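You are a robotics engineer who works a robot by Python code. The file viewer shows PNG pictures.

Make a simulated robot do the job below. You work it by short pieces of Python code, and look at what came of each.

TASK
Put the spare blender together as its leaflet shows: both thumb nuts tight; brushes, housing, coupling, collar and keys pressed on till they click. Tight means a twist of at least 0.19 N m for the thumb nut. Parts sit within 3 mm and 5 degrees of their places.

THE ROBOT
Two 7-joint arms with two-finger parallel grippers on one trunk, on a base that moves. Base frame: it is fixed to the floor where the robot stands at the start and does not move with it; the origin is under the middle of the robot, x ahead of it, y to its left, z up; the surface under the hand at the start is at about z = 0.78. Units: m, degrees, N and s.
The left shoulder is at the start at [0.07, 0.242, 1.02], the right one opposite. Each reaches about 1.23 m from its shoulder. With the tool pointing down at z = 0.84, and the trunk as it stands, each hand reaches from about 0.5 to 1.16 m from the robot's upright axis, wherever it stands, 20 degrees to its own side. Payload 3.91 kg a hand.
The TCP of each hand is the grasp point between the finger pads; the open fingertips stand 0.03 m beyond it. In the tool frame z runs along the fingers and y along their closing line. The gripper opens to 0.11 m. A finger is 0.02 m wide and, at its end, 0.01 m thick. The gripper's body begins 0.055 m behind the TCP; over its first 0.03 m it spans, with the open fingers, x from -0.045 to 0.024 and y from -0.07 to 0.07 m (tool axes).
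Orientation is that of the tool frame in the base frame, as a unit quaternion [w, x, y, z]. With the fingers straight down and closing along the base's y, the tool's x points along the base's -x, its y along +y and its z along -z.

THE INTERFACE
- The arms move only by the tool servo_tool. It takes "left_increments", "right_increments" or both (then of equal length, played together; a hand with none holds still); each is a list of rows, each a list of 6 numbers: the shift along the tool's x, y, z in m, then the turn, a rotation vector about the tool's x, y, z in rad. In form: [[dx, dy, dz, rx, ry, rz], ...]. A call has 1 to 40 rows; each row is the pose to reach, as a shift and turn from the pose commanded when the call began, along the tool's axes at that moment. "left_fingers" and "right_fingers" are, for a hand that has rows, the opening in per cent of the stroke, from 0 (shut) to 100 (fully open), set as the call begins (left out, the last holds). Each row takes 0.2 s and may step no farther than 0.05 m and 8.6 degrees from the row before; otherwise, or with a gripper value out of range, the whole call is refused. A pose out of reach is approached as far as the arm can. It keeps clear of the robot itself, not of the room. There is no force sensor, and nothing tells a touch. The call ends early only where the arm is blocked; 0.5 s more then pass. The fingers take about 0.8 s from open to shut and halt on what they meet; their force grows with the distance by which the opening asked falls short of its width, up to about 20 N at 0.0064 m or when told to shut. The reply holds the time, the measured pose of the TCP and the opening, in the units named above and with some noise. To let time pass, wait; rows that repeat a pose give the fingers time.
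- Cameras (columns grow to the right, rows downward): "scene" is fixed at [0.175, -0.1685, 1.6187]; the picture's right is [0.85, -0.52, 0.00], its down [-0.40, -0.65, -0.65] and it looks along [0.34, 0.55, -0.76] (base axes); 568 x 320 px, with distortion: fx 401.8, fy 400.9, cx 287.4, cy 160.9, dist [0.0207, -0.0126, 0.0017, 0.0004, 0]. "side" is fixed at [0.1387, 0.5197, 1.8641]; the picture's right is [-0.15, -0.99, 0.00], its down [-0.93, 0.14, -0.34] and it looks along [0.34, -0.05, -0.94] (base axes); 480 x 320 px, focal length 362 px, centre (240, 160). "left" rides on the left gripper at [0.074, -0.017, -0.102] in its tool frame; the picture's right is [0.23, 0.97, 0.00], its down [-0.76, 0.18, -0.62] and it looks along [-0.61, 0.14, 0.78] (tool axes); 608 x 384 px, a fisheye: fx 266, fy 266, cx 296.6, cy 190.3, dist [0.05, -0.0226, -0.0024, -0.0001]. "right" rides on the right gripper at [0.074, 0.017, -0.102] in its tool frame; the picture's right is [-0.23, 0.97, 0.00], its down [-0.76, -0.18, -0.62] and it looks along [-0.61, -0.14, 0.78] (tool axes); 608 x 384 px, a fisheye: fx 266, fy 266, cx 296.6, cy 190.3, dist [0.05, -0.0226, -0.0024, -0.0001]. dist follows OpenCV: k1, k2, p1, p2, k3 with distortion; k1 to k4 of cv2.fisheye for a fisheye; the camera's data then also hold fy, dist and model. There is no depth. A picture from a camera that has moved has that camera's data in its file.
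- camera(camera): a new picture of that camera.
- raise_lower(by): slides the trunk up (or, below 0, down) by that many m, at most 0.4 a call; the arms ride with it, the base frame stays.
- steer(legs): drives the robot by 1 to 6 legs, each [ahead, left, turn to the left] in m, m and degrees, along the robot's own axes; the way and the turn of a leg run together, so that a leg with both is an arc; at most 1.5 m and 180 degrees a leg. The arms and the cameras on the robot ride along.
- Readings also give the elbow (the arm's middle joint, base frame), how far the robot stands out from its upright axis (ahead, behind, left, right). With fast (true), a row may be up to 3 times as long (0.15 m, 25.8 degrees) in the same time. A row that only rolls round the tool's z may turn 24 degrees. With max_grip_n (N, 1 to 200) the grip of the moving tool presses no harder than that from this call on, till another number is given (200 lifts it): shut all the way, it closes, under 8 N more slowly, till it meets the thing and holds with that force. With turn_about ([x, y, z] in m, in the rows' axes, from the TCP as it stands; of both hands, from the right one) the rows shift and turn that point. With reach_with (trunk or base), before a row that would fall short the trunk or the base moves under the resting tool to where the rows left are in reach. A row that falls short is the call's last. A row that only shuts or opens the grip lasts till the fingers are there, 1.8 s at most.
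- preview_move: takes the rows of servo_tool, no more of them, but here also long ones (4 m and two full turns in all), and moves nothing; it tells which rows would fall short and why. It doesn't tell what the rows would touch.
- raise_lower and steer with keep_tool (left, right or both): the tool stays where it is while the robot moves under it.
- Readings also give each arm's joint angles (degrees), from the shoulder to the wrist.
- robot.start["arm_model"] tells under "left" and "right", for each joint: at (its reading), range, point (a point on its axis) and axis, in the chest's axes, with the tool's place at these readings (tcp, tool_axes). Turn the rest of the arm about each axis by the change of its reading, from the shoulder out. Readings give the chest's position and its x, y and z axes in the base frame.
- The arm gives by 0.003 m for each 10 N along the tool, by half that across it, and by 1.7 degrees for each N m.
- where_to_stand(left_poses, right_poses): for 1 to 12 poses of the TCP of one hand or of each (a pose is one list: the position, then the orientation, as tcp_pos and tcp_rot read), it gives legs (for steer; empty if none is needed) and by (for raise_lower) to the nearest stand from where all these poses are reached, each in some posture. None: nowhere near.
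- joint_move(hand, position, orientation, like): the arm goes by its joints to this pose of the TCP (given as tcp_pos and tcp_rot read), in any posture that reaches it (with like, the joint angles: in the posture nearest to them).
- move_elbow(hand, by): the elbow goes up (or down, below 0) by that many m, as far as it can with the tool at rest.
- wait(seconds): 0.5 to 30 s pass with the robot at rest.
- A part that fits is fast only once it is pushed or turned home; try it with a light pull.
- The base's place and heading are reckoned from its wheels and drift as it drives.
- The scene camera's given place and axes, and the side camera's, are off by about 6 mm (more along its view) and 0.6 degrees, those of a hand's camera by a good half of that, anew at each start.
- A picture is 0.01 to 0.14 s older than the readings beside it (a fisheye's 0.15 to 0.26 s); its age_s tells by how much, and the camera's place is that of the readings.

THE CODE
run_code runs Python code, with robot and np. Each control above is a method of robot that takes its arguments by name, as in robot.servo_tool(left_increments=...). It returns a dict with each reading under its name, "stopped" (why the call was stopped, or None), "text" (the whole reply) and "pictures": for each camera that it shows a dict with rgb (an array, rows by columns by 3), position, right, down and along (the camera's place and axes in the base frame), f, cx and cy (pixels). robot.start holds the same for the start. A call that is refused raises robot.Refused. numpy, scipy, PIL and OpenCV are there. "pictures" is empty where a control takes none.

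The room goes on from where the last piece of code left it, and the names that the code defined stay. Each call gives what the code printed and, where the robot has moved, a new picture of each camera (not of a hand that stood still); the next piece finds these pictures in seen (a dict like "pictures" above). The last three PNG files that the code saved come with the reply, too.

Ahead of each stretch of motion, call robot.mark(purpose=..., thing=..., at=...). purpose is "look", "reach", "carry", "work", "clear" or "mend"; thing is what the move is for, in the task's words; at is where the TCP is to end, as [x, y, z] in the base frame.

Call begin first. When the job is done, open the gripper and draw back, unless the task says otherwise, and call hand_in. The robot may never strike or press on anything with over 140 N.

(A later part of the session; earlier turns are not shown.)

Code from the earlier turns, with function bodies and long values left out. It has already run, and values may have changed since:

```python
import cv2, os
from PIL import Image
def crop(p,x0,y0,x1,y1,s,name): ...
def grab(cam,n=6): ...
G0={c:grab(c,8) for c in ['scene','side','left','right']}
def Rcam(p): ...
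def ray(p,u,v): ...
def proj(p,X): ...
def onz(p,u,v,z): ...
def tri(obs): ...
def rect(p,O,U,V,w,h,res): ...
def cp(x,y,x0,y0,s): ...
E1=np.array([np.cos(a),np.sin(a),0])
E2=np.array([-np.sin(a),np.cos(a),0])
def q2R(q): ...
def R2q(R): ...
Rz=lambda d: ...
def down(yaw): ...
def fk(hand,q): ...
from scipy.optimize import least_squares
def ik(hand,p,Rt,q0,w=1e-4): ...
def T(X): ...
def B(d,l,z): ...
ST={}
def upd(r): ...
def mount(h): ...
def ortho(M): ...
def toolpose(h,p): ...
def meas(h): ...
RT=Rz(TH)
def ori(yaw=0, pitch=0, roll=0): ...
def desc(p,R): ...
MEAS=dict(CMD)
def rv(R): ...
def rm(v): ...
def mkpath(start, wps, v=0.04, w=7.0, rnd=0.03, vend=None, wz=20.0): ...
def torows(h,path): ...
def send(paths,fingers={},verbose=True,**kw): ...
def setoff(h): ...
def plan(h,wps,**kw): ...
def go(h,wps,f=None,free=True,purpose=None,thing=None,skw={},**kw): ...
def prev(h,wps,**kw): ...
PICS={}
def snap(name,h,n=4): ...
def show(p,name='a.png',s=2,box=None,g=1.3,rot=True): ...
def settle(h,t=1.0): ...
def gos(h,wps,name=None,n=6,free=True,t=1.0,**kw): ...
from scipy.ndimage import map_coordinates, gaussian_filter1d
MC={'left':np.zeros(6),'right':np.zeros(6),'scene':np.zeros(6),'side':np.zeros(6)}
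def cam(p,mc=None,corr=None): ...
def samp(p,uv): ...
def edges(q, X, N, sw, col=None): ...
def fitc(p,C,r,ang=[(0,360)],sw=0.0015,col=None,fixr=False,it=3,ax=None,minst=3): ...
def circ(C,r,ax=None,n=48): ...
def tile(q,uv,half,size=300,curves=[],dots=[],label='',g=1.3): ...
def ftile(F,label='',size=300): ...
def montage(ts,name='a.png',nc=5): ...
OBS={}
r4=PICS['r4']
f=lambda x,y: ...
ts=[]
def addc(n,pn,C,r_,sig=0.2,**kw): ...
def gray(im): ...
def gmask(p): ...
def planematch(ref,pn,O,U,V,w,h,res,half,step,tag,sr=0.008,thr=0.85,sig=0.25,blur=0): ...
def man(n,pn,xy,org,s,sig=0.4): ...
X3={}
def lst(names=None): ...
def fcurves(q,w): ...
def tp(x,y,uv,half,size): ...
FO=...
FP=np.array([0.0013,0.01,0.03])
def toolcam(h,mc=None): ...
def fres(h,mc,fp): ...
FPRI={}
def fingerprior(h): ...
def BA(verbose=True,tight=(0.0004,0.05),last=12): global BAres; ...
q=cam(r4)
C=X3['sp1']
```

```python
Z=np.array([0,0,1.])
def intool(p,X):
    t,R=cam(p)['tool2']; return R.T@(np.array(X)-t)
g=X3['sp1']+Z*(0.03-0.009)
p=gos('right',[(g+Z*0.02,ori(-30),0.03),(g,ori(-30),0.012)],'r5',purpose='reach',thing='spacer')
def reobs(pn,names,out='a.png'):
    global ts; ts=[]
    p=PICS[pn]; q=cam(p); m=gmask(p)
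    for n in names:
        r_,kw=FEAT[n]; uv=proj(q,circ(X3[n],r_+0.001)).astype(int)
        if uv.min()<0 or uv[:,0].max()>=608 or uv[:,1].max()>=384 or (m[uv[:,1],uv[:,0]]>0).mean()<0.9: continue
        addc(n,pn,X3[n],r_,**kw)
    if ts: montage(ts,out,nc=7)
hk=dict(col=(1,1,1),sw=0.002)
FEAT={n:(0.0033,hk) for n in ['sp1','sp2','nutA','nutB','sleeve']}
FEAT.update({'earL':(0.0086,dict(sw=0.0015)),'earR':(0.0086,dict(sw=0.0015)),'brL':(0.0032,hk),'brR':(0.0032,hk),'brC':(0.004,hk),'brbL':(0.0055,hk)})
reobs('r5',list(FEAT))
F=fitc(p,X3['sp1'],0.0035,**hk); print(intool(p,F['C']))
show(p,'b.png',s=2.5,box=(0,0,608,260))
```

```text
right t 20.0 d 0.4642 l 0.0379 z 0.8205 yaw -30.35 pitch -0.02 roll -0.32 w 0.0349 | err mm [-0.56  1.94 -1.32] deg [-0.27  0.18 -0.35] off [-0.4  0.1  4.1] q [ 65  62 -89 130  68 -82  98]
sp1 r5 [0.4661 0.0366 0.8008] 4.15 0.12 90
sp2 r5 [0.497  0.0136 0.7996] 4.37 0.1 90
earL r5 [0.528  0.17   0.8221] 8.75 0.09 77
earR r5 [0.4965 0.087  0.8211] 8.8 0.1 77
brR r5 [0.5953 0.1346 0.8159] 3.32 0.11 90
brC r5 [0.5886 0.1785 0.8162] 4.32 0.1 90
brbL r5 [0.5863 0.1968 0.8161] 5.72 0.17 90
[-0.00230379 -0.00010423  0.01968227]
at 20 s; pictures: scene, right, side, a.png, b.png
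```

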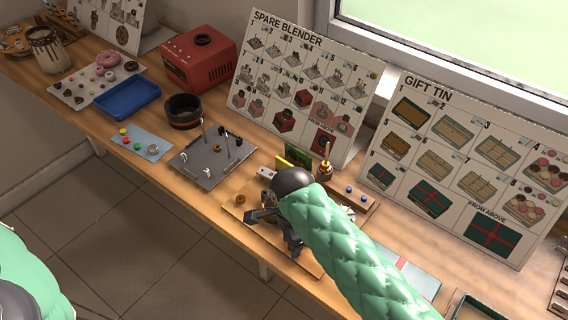

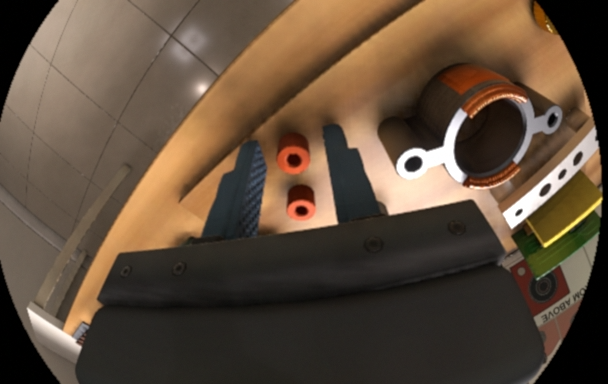

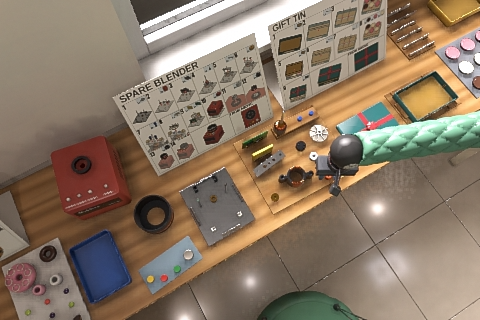

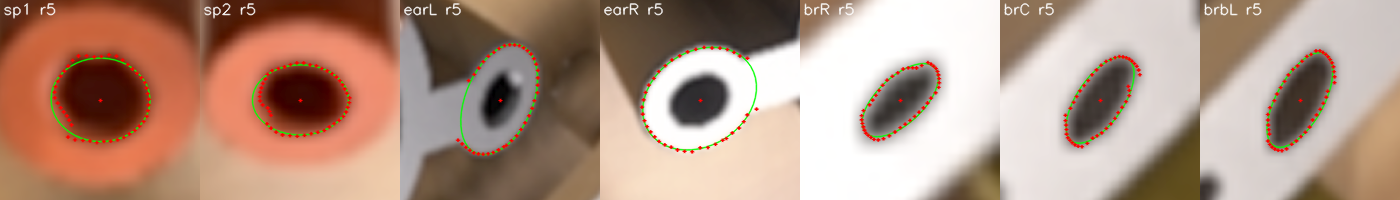

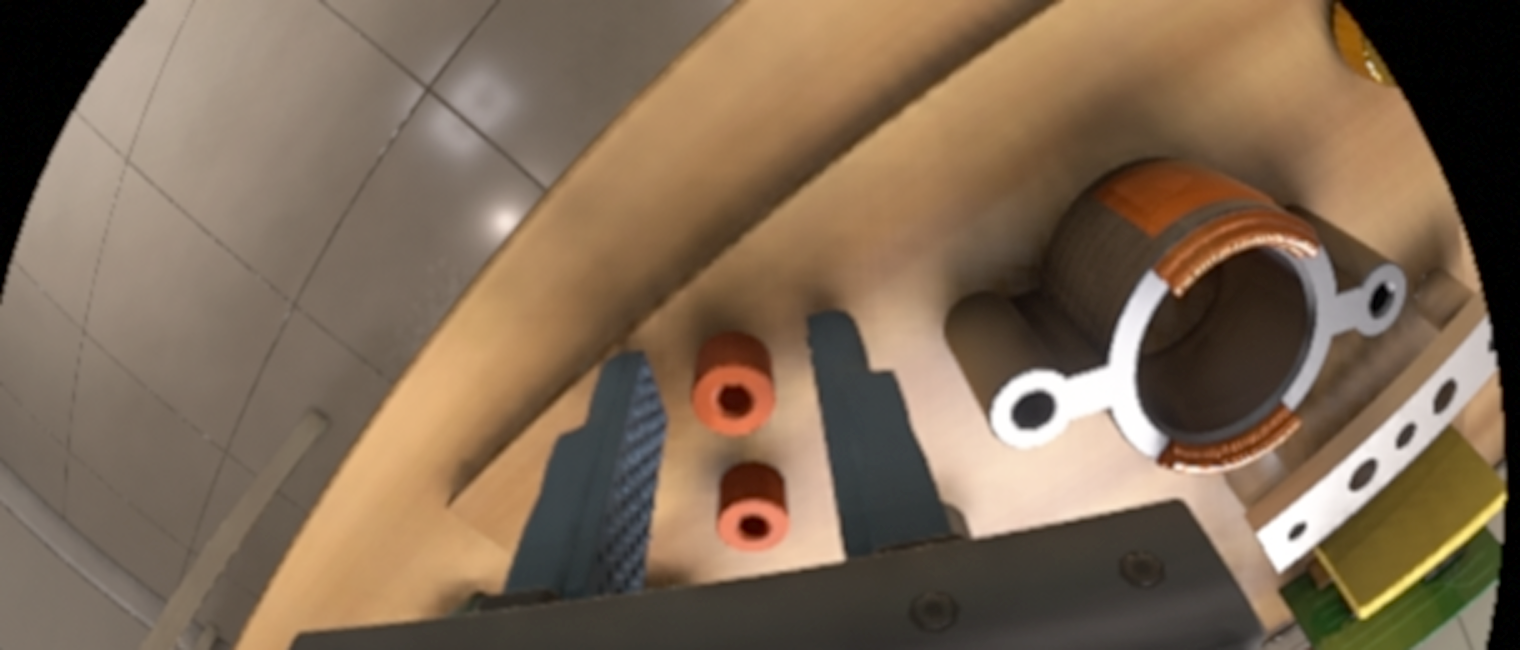

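```python
BA(); lst(['sp1','sp2','earL','earR','brR','brC','tipL','tipR','baseL'])
print(intool(p,X3['sp1']))
BA(tight=(0.001,0.15)); lst(['sp1','sp2','earL','earR','brR','brC','tipL','tipR','baseL'])
print(intool(p,X3['sp1']))
for n in ['r3','r4','r5']:
    p_=PICS[n]; print(n, np.round(1e3*p_['tool'][1].T@(np.array(p_['tcpread'])-p_['tool'][0]),2))
```

```text
left mm [0. 0. 0.] +- [3. 3. 3.] deg [0. 0. 0.] +- [0.35 0.35 0.35]
right mm [-1.57  1.1  -0.67] +- [0.61 0.39 1.05] deg [ 0.03 -0.08 -0.51] +- [0.11 0.17 0.12]
  r0 67 med px 0.06 [-1.89  2.18  0.52] [-0.02  0.    0.12]
  r1 75 med px 0.03 [-0.88  1.22 -2.41] [ 0.07  0.07 -0.03]
  r2 17 med px 0.09 [ 1.2  -0.05 -0.87] [-0.03 -0.01  0.04]
  r3 22 med px 0.08 [ 0.18 -0.38  0.38] [-0.01 -0.   -0.02]
  r4 10 med px 0.09 [0.46 0.6  0.06] [-0.01  0.    0.02]
  r5 7 med px 0.11 [-0.58 -0.35 -0.32] [ 0.02 -0.01 -0.01]
sp1 [0.4649 0.0368 0.802 ] {'r3': [0.1, -0.3], 'r4': [0.0, 0.0], 'r5': [-0.0, 0.1]}
sp2 [0.4947 0.0148 0.8016] {'r3': [-0.1, 0.1], 'r4': [0.2, 0.8], 'r5': [0.0, -0.3]}
earL [0.5259 0.1688 0.8231] {'r2': [0.0, 0.5], 'r3': [-0.3, 0.5], 'r4': [0.0, -0.2], 'r5': [0.0, -0.1]}
earR [0.4945 0.0867 0.8225] {'r2': [-0.1, -0.1], 'r3': [-0.0, 0.1], 'r4': [0.3, 0.1], 'r5': [-0.1, -0.1]}
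brR [0.5929 0.1339 0.8168] {'r2': [0.1, -0.1], 'r4': [-0.1, -0.0], 'r5': [0.0, 0.0]}
brC [0.5866 0.1775 0.8169] {'r3': [0.1, -0.2], 'r4': [-0.1, -0.0], 'r5': [0.0, 0.1]}
tipL [0.5756 0.4232 0.8862] {'r3': [-0.0, 0.1], 'r2': [0.0, -0.1]}
tipR [0.5755 0.3349 0.8875] {'r3': [-0.0, 0.0], 'r2': [0.0, -0.0]}
baseL [0.5737 0.4218 0.7937] {'r3': [0.0, -0.1], 'r2': [-0.1, 0.1]}
[-1.44669510e-03  8.67291186e-05  1.81885933e-02]
left mm [0. 0. 0.] +- [3. 3. 3.] deg [0. 0. 0.] +- [0.35 0.35 0.35]
right mm [-1.74  0.98 -0.74] +- [0.65 0.48 1.06] deg [-0.03 -0.02 -0.48] +- [0.15 0.19 0.14]
  r0 67 med px 0.06 [-1.37  1.36  0.57] [-0.04 -0.01  0.11]
  r1 75 med px 0.03 [-0.63  0.59 -2.32] [ 0.07  0.06 -0.07]
  r2 17 med px 0.07 [ 1.48 -0.53 -0.56] [-0.02 -0.02 -0.  ]
  r3 22 med px 0.06 [ 0.31 -0.6   0.76] [-0.02  0.02 -0.08]
  r4 10 med px 0.09 [0.45 0.62 0.21] [-0.04  0.01  0.02]
  r5 7 med px 0.08 [-0.63 -0.38 -0.38] [ 0.1  -0.07  0.01]
sp1 [0.4647 0.037  0.8024] {'r3': [0.1, -0.3], 'r4': [-0.0, -0.1], 'r5': [0.0, 0.2]}
sp2 [0.4943 0.0151 0.8019] {'r3': [-0.1, 0.0], 'r4': [0.1, 0.6], 'r5': [0.0, -0.2]}
earL [0.5258 0.1687 0.8235] {'r2': [0.0, 0.5], 'r3': [-0.3, 0.5], 'r4': [-0.0, -0.2], 'r5': [0.0, -0.1]}
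earR [0.4943 0.0867 0.8227] {'r2': [-0.1, -0.1], 'r3': [0.0, 0.1], 'r4': [0.1, 0.1], 'r5': [-0.0, -0.0]}
brR [0.5927 0.1338 0.8171] {'r2': [0.0, -0.1], 'r4': [-0.1, 0.0], 'r5': [0.0, 0.0]}
brC [0.5864 0.1774 0.8173] {'r3': [0.1, -0.2], 'r4': [-0.1, 0.0], 'r5': [0.0, 0.1]}
tipL [0.5759 0.4227 0.887 ] {'r3': [-0.0, 0.0], 'r2': [0.0, -0.1]}
tipR [0.5757 0.3346 0.8881] {'r3': [0.0, -0.0], 'r2': [-0.0, 0.0]}
baseL [0.5738 0.4214 0.7946] {'r3': [0.0, -0.1], 'r2': [-0.1, 0.1]}
[-0.00125784  0.00013816  0.01774271]
r3 [ 0.81 -2.49  0.04]
r4 [ 1.06 -0.7  -0.53]
r5 [ 0.4  -0.51  0.08]
at 20 s; pictures: none, as the robot has not moved
```

```python
def grip(h,f,N=None,rows=1,name=None):
    kw={} if N is None else dict(max_grip_n=N)
    r=upd(robot.servo_tool(**{h+'_increments':[[0.]*6]*rows,h+'_fingers':float(f)},**kw))
    if r['stopped']: print('STOPPED',r['text'])
    upd(robot.wait(seconds=0.5)); MEAS[h]=meas(h)
    print(h,'t %.1f'%ST['time_s'],'w %.4f'%ST[h+'_grip_width'],desc(*MEAS[h]))
    if name: return snap(name,h,6)
p=grip('right',0,10,name='r6')
p['corr']=PICS['r5']['corr']+np.r_[PICS['r5']['tool'][0]-p['tool'][0],rv(PICS['r5']['tool'][1]@p['tool'][1].T)]
F=fitc(p,X3['sp1'],0.004,**hk); print(intool(p,F['C']),F['r'])
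F2=fitc(p,X3['earR'],0.0087); print(T(F2['C']-X3['earR']))
montage([ftile(F,size=400),tile(cam(p),F['uv'],45,400)])
```

```text
right t 21.8 w 0.0167 d 0.4639 l 0.0380 z 0.8206 yaw -30.37 pitch 0.02 roll -0.33
[-0.00225176 -0.00014991  0.01774362] 0.004213034481880958
[ 2.91139541e-04 -9.59386497e-05  0.00000000e+00]
at 22 s; pictures: scene, right, side, a.png
```

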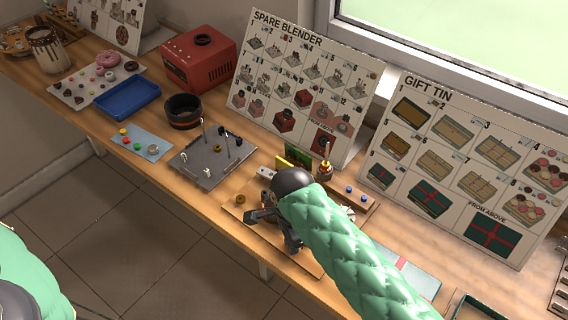

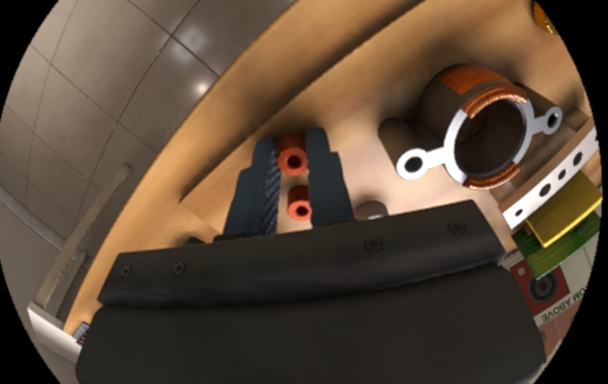

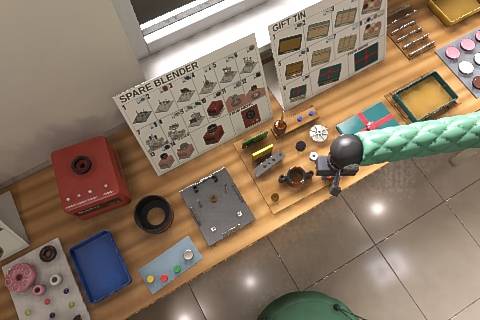

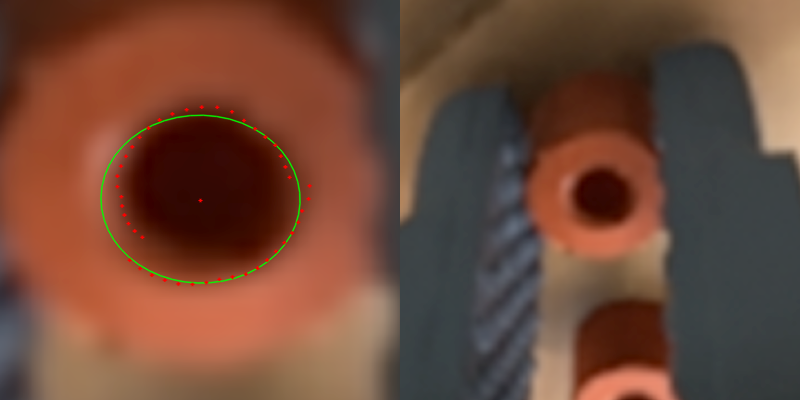

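```python
F=fitc(p,X3['sp1']+B(0.0008,-0.0005,0),0.009,ang=[(-85,25),(105,195)],sw=0.0015); print(intool(p,F['C']),F['r'])
Fb=fitc(p,F['C']-Z*0.016,F['r'],ang=[(105,195)],sw=0.0015,fixr=True); print(intool(p,Fb['C']),Fb['r'])
t0=[ftile(F,size=400),ftile(Fb,size=400)]
held=intool(p,F['C'])
g0=MEAS['right'][0]
tgt=X3['tipL']+Z*0.058
p=gos('right',[(g0+Z*0.06+E2*0.01,ori(-30),0.03),(B(0.54,0.27,0.948),ori(-23)),(tgt,ori(-20))],'r7',purpose='carry',thing='spacer')
montage(t0,'a.png')
show(p,'b.png',s=4,box=(100,0,450,250))
```

```text
[-0.00177991 -0.00022414  0.01774393] 0.008744212438197133
[-0.00151354 -0.00037923  0.03374461] 0.008744212438197133
right t 26.7 d 0.5749 l 0.4254 z 0.9412 yaw -19.80 pitch 0.00 roll 0.12 w 0.0167 | err mm [-0.99  2.74 -3.81] deg [ 0.11 -0.04  0.2 ] off [-1.4  2.9  0.3] q [ 77  18 -85 107  78 -94 106]
at 27 s; pictures: scene, right, side, a.png, b.png
```

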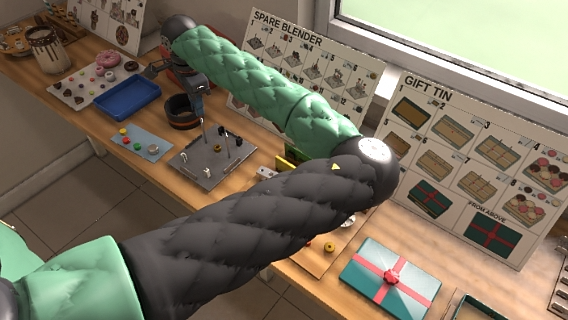

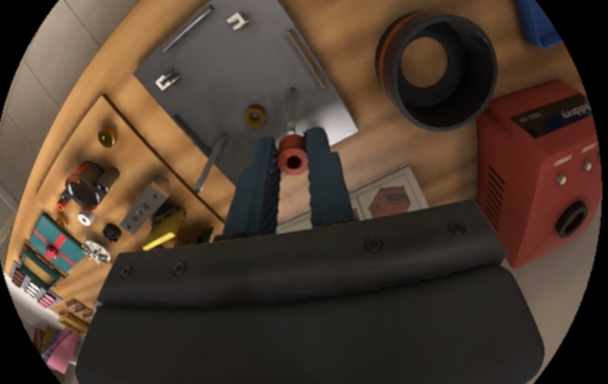

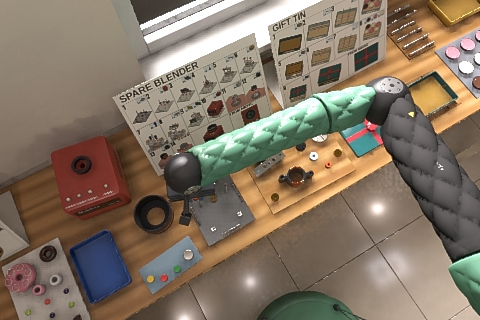

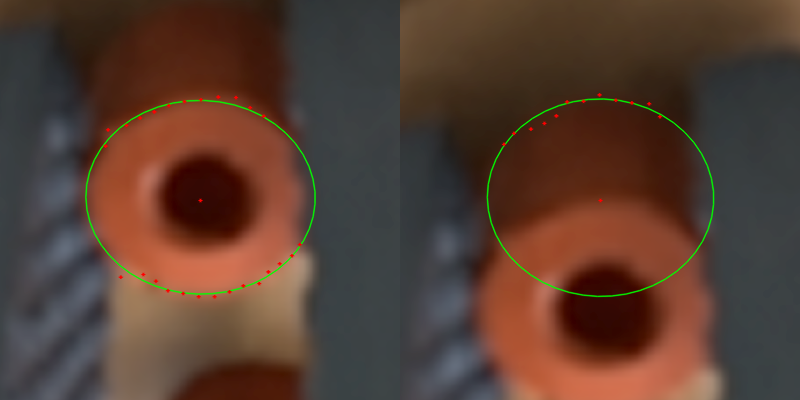

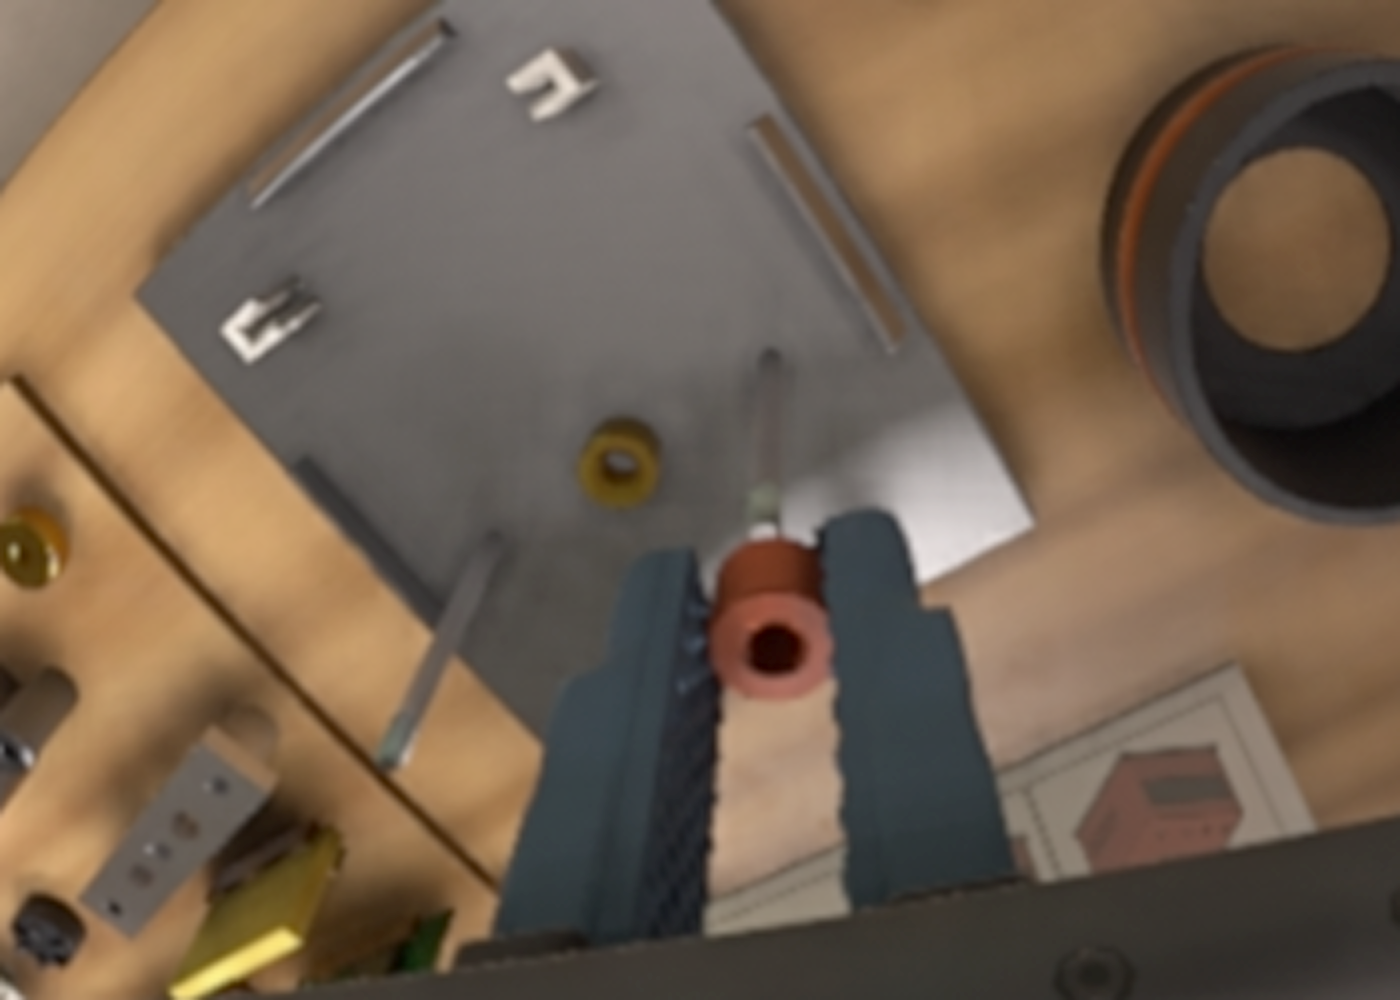

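```python
r7=PICS['r7']; q7=cam(r7)
f=lambda x,y: cp(x,y,100,0,4)
for n,xy,z in [('pcNR',(136,292),0.792),('pcFL',(1034,523),0.792),('trayNL',(14,376),0.786),('collar hole',(1296,249),0.79),('leaf BL',(1238,662),0.785),('baseL',(770,358),0.793),('baseR',(494,540),0.793),('tipR',(388,762),0.887),('bush',(619,470),0.806)]:
    print(n,np.round(T(onz(q7,*f(*xy),z)),4))
l1=snap('l1','left',6); snap('side2','side',6); snap('scene2','scene',6)
def topview(p,d0,d1,l0,l1,z,res=0.0003,g=1.4,grid=0.02):
    im=rect(cam(p),B(d1,l1,z),-E2,-E1,l1-l0,d1-d0,res); im=np.ascontiguousarray(np.clip(255*(im/255.)**(1/g),0,255).astype(np.uint8))
    if grid:
        for d in np.arange(np.ceil(d0/grid)*grid,d1,grid):
            y=int((d1-d)/res); cv2.line(im,(0,y),(12,y),(0,255,0),1); cv2.putText(im,'%.2f'%d,(14,y+4),0,0.4,(0,255,0),1)
        for l in np.arange(np.ceil(l0/grid)*grid,l1,grid):
            x=int((l1-l)/res); cv2.line(im,(x,0),(x,12),(0,255,0),1); cv2.putText(im,'%.2f'%l,(x-14,24),0,0.4,(0,255,0),1)
    return im
Image.fromarray(topview(r7,0.40,0.76,0.2,0.65,0.792)).save('a.png')
Image.fromarray(topview(PICS['r2'],0.40,0.76,0.2,0.65,0.792)).save('b.png')
Image.fromarray(topview(PICS['r3'],0.40,0.76,0.2,0.65,0.792)).save('c.png')
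```

```text
pcNR [0.4624 0.3018 0.792 ]
pcFL [0.6493 0.4578 0.792 ]
trayNL [0.4492 0.2472 0.786 ]
collar hole [0.6151 0.5503 0.79  ]
leaf BL [0.728  0.4937 0.785 ]
baseL [0.5752 0.4231 0.793 ]
baseR [0.5758 0.3351 0.793 ]
tipR [0.5762 0.3343 0.887 ]
bush [0.5755 0.3799 0.806 ]
at 27 s; pictures: a.png, b.png, c.png
```

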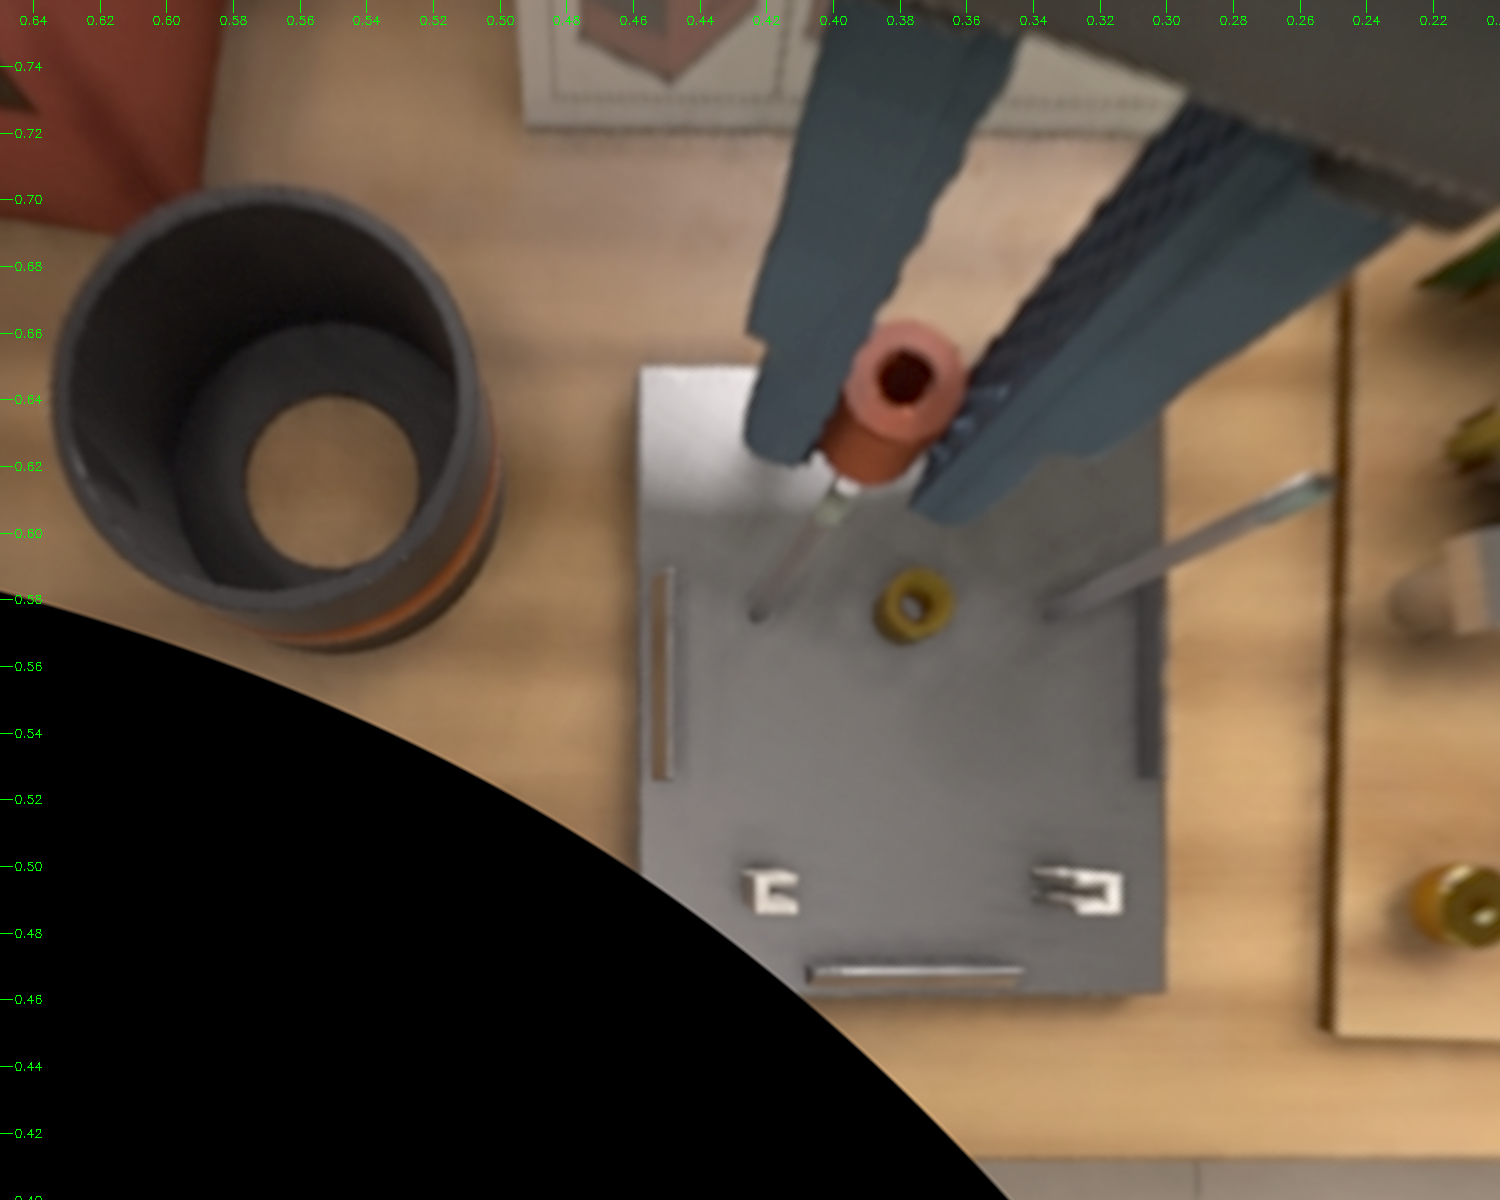

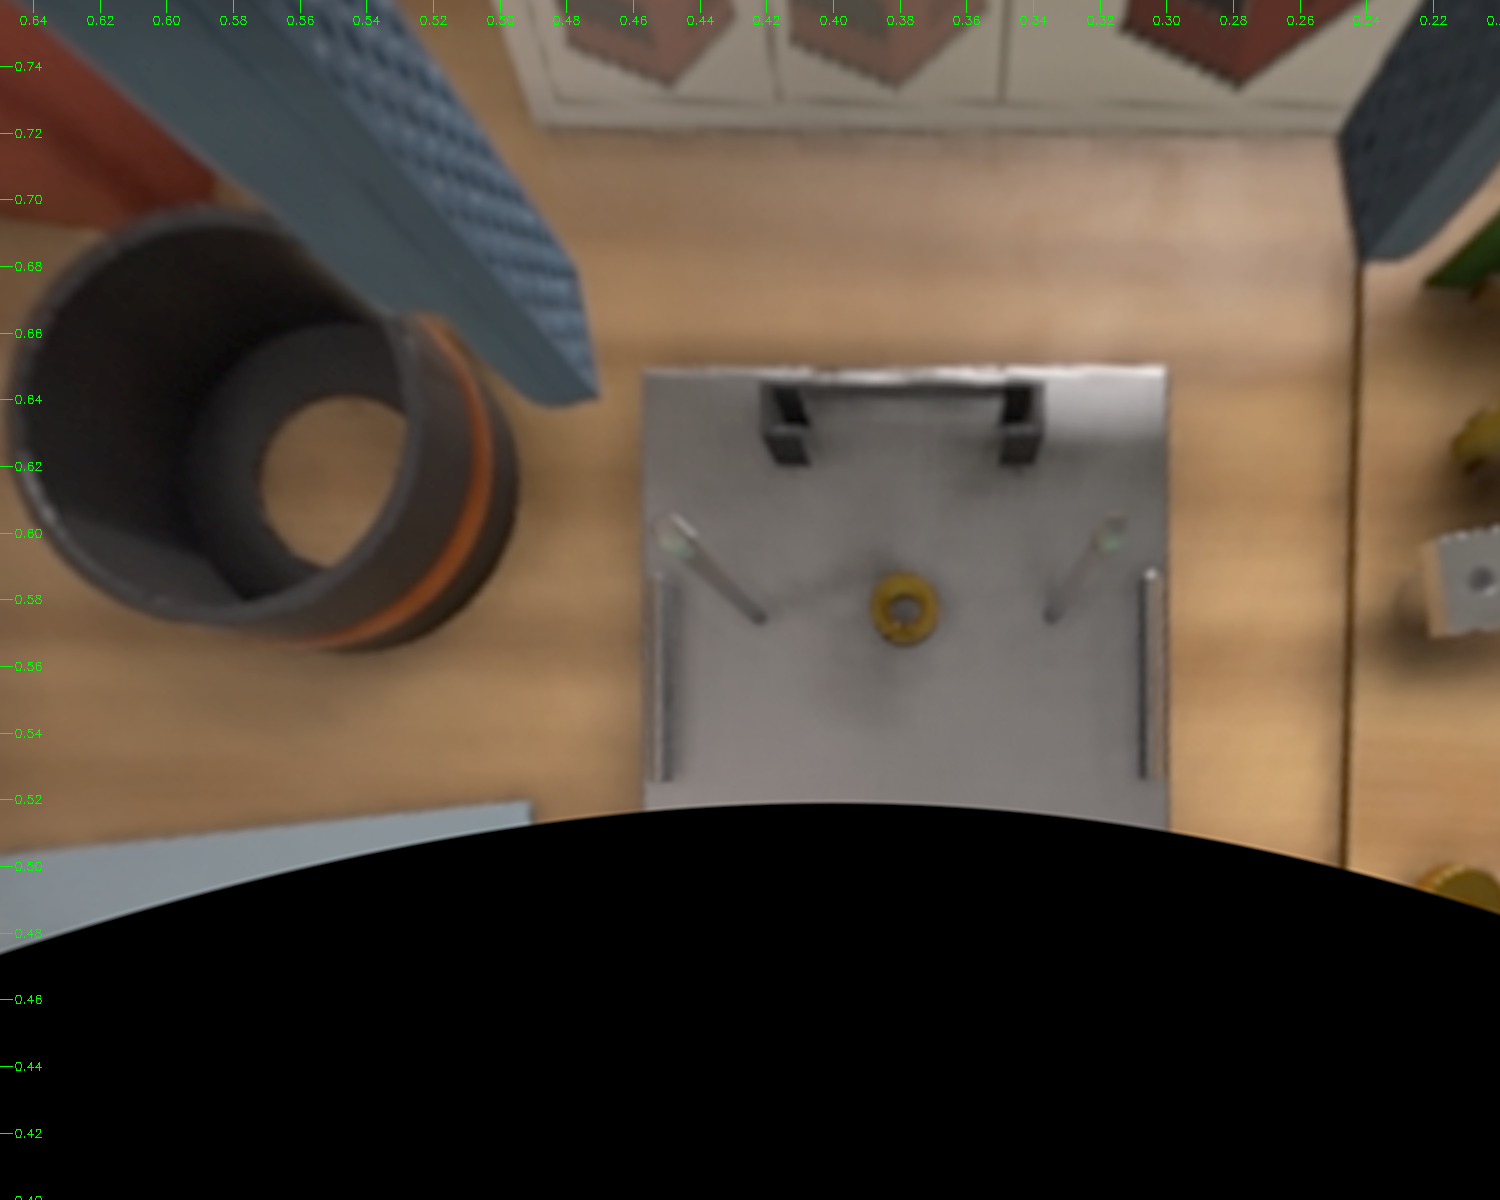

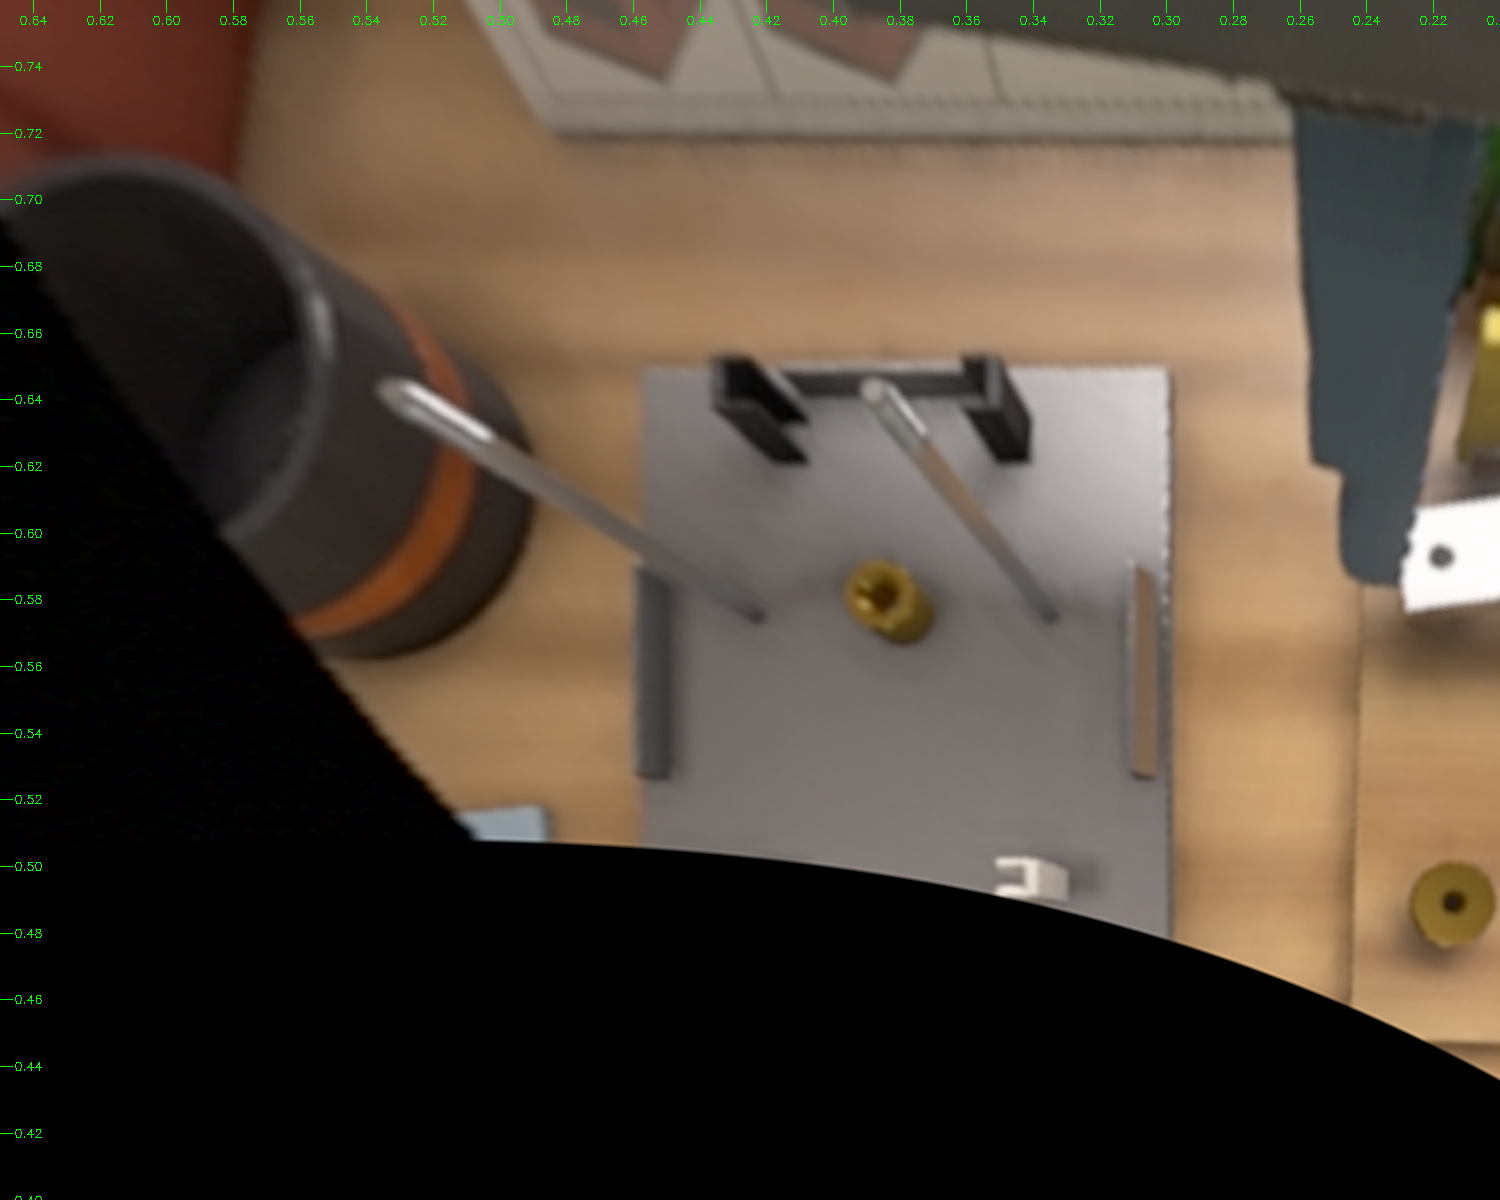

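```python
PAR={}; PRI={}
def par(**kw):
    for k,(v,s) in kw.items(): PAR[k]=v; PRI[k]=(v,s)
par(pd=(0.5753,.005),pl=(0.3785,.005),pyaw=(0,.02),zp=(0.792,.005),pa=(0.078,.003),pb=(0.075,.003),pc=(0.113,.003),pth=(0.004,.003),ss=(0.044,.002),sh=(0.095,.004),rb=(0.0098,.001),hb=(0.014,.003),
    cd=(0.6145,.005),cl=(0.549,.005),czt=(0.835,.01),cro=(0.05,.005),zt=(0.782,.005),crb=(0.05,.005),crh=(0.026,.003),
    lfd=(0.728,.01),lfy=(0,.02),lfz=(0.785,.01),td=(0.448,.005),tl=(0.2465,.005),tyaw=(-0.017,.02),ztr=(0.786,.005),md=(0.52,.005),ml=(0.493,.005),myaw=(0.11,.03))
def fr2(d,l,yaw): 
    R=RT@rm([0,0,yaw]); return B(d,l,0),R[:,0],R[:,1]
def PP(P,x,y,z):
    o,a,b=fr2(P['pd'],P['pl'],P['pyaw']); return o+np.multiply.outer(np.asarray(x,float),a)+np.multiply.outer(np.asarray(y,float),b)+np.multiply.outer(np.asarray(z,float)+P['zp'],Z)
def seg(A,Bp,n,keep=None):
    t=np.linspace(0,1,n)
    X=A+t[:,None]*(Bp-A); return X,np.tile((Bp-A)/np.linalg.norm(Bp-A),(n,1))
def cat(*a): return np.concatenate([x[0] for x in a]),np.concatenate([x[1] for x in a])
def arc(C,r,c0,side,span=70,n=24):
    v=(C-c0)[:2]; a0=np.arctan2(v[1],v[0])+(0 if side=='far' else np.pi); th=a0+np.radians(np.linspace(-span,span,n))
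    return C+r*np.c_[np.cos(th),np.sin(th),0*th],np.c_[-np.sin(th),np.cos(th),0*th]
def pside(s):
    def f(P,c0):
        z=-P['pth'] if s*(T(c0)[1]-0.3785)>0.078 else 0; y=s*P['pa']
        return cat(seg(PP(P,-0.108,y,z),PP(P,-0.058,y,z),14),seg(PP(P,0.03,y,z),PP(P,0.07,y,z),12))
    return f
def pback(P,c0):
    z=-P['pth'] if T(c0)[0]>0.65 else 0
    return cat(seg(PP(P,P['pb'],-0.074,z),PP(P,P['pb'],-0.046,z),10),seg(PP(P,P['pb'],0.046,z),PP(P,P['pb'],0.074,z),10))
def pfront(P,c0):
    z=-P['pth'] if T(c0)[0]<0.462 else 0
    return cat(seg(PP(P,-P['pc'],-0.074,z),PP(P,-P['pc'],-0.04,z),10),seg(PP(P,-P['pc'],0.04,z),PP(P,-P['pc'],0.074,z),10))
def tleft(P,c0):
    o,a,b=fr2(P['td'],P['tl'],P['tyaw']); z=P['zt'] if T(c0)[1]>0.247 else P['ztr']; return seg(o+a*0.005+Z*z,o+a*0.24+Z*z,30)
def tfront(P,c0):
    o,a,b=fr2(P['td'],P['tl'],P['tyaw']); z=P['zt'] if T(c0)[0]<0.447 else P['ztr']; return seg(o-b*0.005+Z*z,o-b*0.28+Z*z,30)
def lfbot(P,c0):
    o,a,b=fr2(P['lfd'],0.3,P['lfy']); return seg(o+b*0.18+Z*P['lfz'],o-b*0.06+Z*P['lfz'],30)
def matback(P,c0):
    o,a,b=fr2(P['md'],P['ml'],P['myaw']); return seg(o+b*0.004+Z*(P['zt']+.001),o+b*0.15+Z*(P['zt']+.001),20)
def matright(P,c0):
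    o,a,b=fr2(P['md'],P['ml'],P['myaw']); return seg(o-a*0.004+Z*(P['zt']+.001),o-a*0.07+Z*(P['zt']+.001),12)
PRIM={'pL':pside(1),'pR':pside(-1),'pB':pback,'pF':pfront,
 'bushT':lambda P,c0:arc(PP(P,0,0,P['hb']),P['rb'],c0,'far',75,14),'bushB':lambda P,c0:arc(PP(P,0,0,0),P['rb'],c0,'near',75,14),
 'colT':lambda P,c0:arc(B(P['cd'],P['cl'],P['czt']),P['cro'],c0,'far',70,30),'colB':lambda P,c0:arc(B(P['cd'],P['cl'],P['zt']),P['crb'],c0,'near',65,30),
 'colH':lambda P,c0:arc(B(P['cd'],P['cl'],P['zt']),P['crh'],c0,'far',60,20),
 'tL':tleft,'tF':tfront,'lfB':lfbot,'mB':matback,'mR':matright}
MPT={'tipL':lambda P:PP(P,0,P['ss'],P['sh']),'tipR':lambda P:PP(P,0,-P['ss'],P['sh']),'baseL':lambda P:PP(P,0,P['ss'],0),'baseR':lambda P:PP(P,0,-P['ss'],0)}
ACT=list(PRIM)
EOBS={}
def measure_edges(pn,sw=3.,names=None,minst=4):
    p=PICS[pn]; q=cam(p); m=cv2.erode(gmask(p),np.ones((5,5),np.uint8)); c0=p.setdefault('c0',np.array(q['position'])); out={}
    for n in (names or p.setdefault('prims',list(ACT))):
        X,Tn=PRIM[n](PAR,c0); uv=proj(q,X); t=proj(q,X+Tn*1e-4)-uv; t/=np.linalg.norm(t,axis=1)[:,None]; nr=np.c_[-t[:,1],t[:,0]]
        Hh,Ww=m.shape; ok=(uv[:,0]>4)&(uv[:,0]<Ww-4)&(uv[:,1]>4)&(uv[:,1]<Hh-4)&(((X-q['position'])@q['along'])>0.02)
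        ok[ok]=m[uv[ok,1].astype(int),uv[ok,0].astype(int)]>0
        if ok.sum()<4: continue
        i0=np.where(ok)[0]; s=np.arange(-sw-.5,sw+.51,0.25)
        v=np.mean([samp(q,uv[i0,None,:]+s[None,:,None]*nr[i0,None,:]+k*t[i0,None,:]) for k in(-1,0,1)],0)
        g=np.linalg.norm(np.gradient(gaussian_filter1d(v,1.5,axis=1,mode='nearest'),axis=1),axis=-1)*4
        i=np.argmax(g[:,2:-2],1)+2; ar=np.arange(len(i0)); a,b,c=g[ar,i-1],g[ar,i],g[ar,i+1]
        dl=np.clip(0.5*(a-c)/np.minimum(a-2*b+c,-1e-9),-1,1); good=(i>2)&(i<len(s)-3)&(b>minst)
        if good.sum()<4: continue
        o=(s[i]+dl*.25)[good]; i0=i0[good]
        out[n]=(i0,uv[i0]+o[:,None]*nr[i0],nr[i0])
    EOBS[pn]=out
def eres(pn,q,P):
    r=[];sg=[]
    for n,(i0,uv,nr) in EOBS.get(pn,{}).items():
        X,_=PRIM[n](P,PICS[pn]['c0']); r.append(np.sum((proj(q,X[i0])-uv)*nr,1)); sg.append(np.full(len(i0),0.18*np.sqrt(max(len(i0)/2,1))))
    for n in MPT:
        if pn in OBS.get(n,{}): r.append(proj(q,MPT[n](P))-OBS[n][pn][0]); sg.append(np.full(2,OBS[n][pn][1]))
    return (np.concatenate(r),np.concatenate(sg)) if r else (np.zeros(0),np.zeros(0))
TIGHT=(0.0006,0.1)
def BA(verbose=True,last=8,its=5,fs=0.5):
    feats=[n for n in OBS if len(OBS[n])>=2 and n not in MPT]
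    pics=[pn for pn in PICS if EOBS.get(pn) or any(pn in OBS[n] for n in feats)]; hp=[pn for pn in pics if PICS[pn]['hand'] in('left','right')]
    for n in feats:
        if n not in X3: X3[n]=tri([(cam(PICS[pn]),*o[0]) for pn,o in OBS[n].items()])[0]
    fi={n:i for i,n in enumerate(feats)}; hs=list(MC); pk=list(PAR); nc=6*len(hs)+6*len(hp); nb=nc+len(pk)
    byp={pn:[n for n in feats if pn in OBS[n]] for pn in pics}
    idx={pn:np.array([fi[n] for n in byp[pn]],int) for pn in pics}; uv={pn:np.array([OBS[n][pn][0] for n in byp[pn]]).reshape(-1,2) for pn in pics}; sg={pn:np.array([OBS[n][pn][1] for n in byp[pn]]) for pn in pics}
    pr=[]
    for h in hs: pr+= [0.003]*3+[np.radians(0.35)]*3 if h in('left','right') else [0.02]*3+[np.radians(1.5)]*3
    for pn in hp: pr+=[0.002]*3+[np.radians(0.15)]*3 if PICS[pn].get('loose') else [TIGHT[0]]*3+[np.radians(TIGHT[1])]*3
    pr=np.array(pr+[PRI[k][1] for k in pk]); mu=np.r_[np.zeros(nc),[PRI[k][0] for k in pk]]
    x=np.r_[np.concatenate([MC[h] for h in hs]+[PICS[pn].get('corr',np.zeros(6)) for pn in hp]),[PAR[k] for k in pk],np.array([X3[n] for n in feats]).ravel()]
    def cm(x,pn):
        h=PICS[pn]['hand']; k=hs.index(h); c=None
        if pn in hp: j=6*len(hs)+6*hp.index(pn); c=x[j:j+6]
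        return cam(PICS[pn],x[6*k:6*k+6],c)
    def rs(x,pn):
        q=cm(x,pn); e,s=eres(pn,q,dict(zip(pk,x[nc:nb]))); X=x[nb:].reshape(-1,3)
        return np.r_[(proj(q,X[idx[pn]])-uv[pn]).ravel(),e],np.r_[np.repeat(sg[pn],2),s]
    for it in range(its):
        X=x[nb:].reshape(-1,3); Hh=np.zeros((len(x),len(x))); g=np.zeros(len(x))
        Hh[np.arange(nb),np.arange(nb)]+=1/pr**2; g[:nb]+=(x[:nb]-mu)/pr**2
        for h,(m,I) in FPRI.items():
            k=6*hs.index(h); Hh[k:k+6,k:k+6]+=I; g[k:k+6]+=I@(x[k:k+6]-m)
        for pn in pics:
            r0,s0=rs(x,pn); w=1/np.sqrt(1+(r0/(fs if it>1 else 3*fs))**2)/s0
            k=hs.index(PICS[pn]['hand']); cols=list(range(6*k,6*k+6))
            if pn in hp: j=6*len(hs)+6*hp.index(pn); cols+=list(range(j,j+6))
            if len(r0)>2*len(idx[pn]): cols+=list(range(nc,nb))
            n=len(idx[pn]); J=np.zeros((len(r0),len(cols)+3*n))
            for a,c in enumerate(cols):
                y=x.copy(); y[c]+=1e-6; J[:,a]=(rs(y,pn)[0]-r0)/1e-6
            q=cm(x,pn)
            for a in range(3 if n else 0):
                D=np.zeros(3);D[a]=1e-6; dd=(proj(q,X[idx[pn]]+D)-proj(q,X[idx[pn]]))/1e-6
                for b in(0,1): J[2*np.arange(n)+b,len(cols)+3*np.arange(n)+a]=dd[:,b]
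            J*=w[:,None]; ii=np.r_[cols,(nb+3*idx[pn][:,None]+np.arange(3)).ravel()].astype(int)
            Hh[np.ix_(ii,ii)]+=J.T@J; g[ii]+=J.T@(r0*w)
        Hh[np.arange(nb,len(x)),np.arange(nb,len(x))]+=1/0.05**2
        x-=np.linalg.solve(Hh,g)
    sd_=np.sqrt(np.diag(np.linalg.inv(Hh)))
    for k,h in enumerate(hs):
        MC[h]=x[6*k:6*k+6]
        if verbose and h in('left','right'): print(h,'mm',np.round(MC[h][:3]*1e3,2),'+-',np.round(sd_[6*k:6*k+3]*1e3,2),'deg',np.round(np.degrees(MC[h][3:]),2),'+-',np.round(np.degrees(sd_[6*k+3:6*k+6]),2))
    for k,pn in enumerate(hp):
        j=6*len(hs)+6*k; PICS[pn]['corr']=x[j:j+6]
    for i,k in enumerate(pk): PAR[k]=x[nc+i]
    for n in feats: X3[n]=x[nb+3*fi[n]:nb+3*fi[n]+3]
    for n in MPT: X3[n]=MPT[n](PAR)
    global BAres; R0_={pn:rs(x,pn)[0] for pn in pics}
    BAres={n:{pn:np.round(R0_[pn][2*byp[pn].index(n):][:2],1).tolist() for pn in OBS[n]} for n in feats}
    for n in MPT: BAres[n]={pn:np.round(proj(cam(PICS[pn]),X3[n])-o[0],1).tolist() for pn,o in OBS.get(n,{}).items()}
    if verbose:
        for pn in hp[-last:]: 
            c=PICS[pn]['corr']; print(' ',pn,len(R0_[pn]),'med px %.2f'%np.median(np.abs(R0_[pn])),np.round(T(c[:3])*1e3,2),np.round(np.degrees(T(c[3:])),2))
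        print(' '.join('%s=%.1f(%.1f)'%(k,PAR[k]*1e3,sd_[nc+i]*1e3) for i,k in enumerate(pk)))
def eover(pn,name='a.png',box=(0,0,608,270),s=2.5,extra=[]):
    p=PICS[pn]; q=cam(p); im=cv2.resize(p['rgb'][box[1]:box[3],box[0]:box[2]],None,fx=s,fy=s,interpolation=cv2.INTER_CUBIC); im=np.clip(255*(im/255.)**(1/1.3),0,255).astype(np.uint8)
    f=lambda uv: np.round(((uv-box[:2]+.5)*s-.5)*16).astype(np.int32)
    for n,(i0,uv,nr) in EOBS.get(pn,{}).items():
        X,_=PRIM[n](PAR,p['c0']); e=np.sum((proj(q,X[i0])-uv)*nr,1)
        for a,b in zip(f(uv),e): cv2.circle(im,(int(a[0]),int(a[1])),24,(0,255,0) if abs(b)<0.4 else (255,255,0) if abs(b)<0.9 else (255,0,0),-1,cv2.LINE_AA,4)
    for c in extra: cv2.polylines(im,[f(proj(q,c))],False,(0,255,255),1,cv2.LINE_AA,4)
    if name: Image.fromarray(im).save(name)
    return im
for n,xy in [('baseL',(770,358)),('baseR',(494,540)),('tipR',(388,762))]: man(n,'r7',xy,(100,0),4,0.6)
for n in ['pcFR','bush']: OBS.pop(n,None); X3.pop(n,None)
# first guess of the collar
q=cam(r7)
for z in (0.825,0.83,0.835,0.84):
    F=fitc(r7,onz(q,*proj(q,B(0.641,0.571,0.792)),z),0.0635*(q['position'][2]-z)/(q['position'][2]-0.792),sw=0.003); print(z,T(F['C']),F['r'])
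```

```text
0.825 [0.62398237 0.55729599 0.825     ] 0.055817503017029625
0.83 [0.62144839 0.55523243 0.83      ] 0.05454227351190777
0.835 [0.61891444 0.55316909 0.835     ] 0.053266854320279236
0.84 [0.61638053 0.55110558 0.84      ] 0.051991600299281494
at 27 s; pictures: none, as the robot has not moved
```

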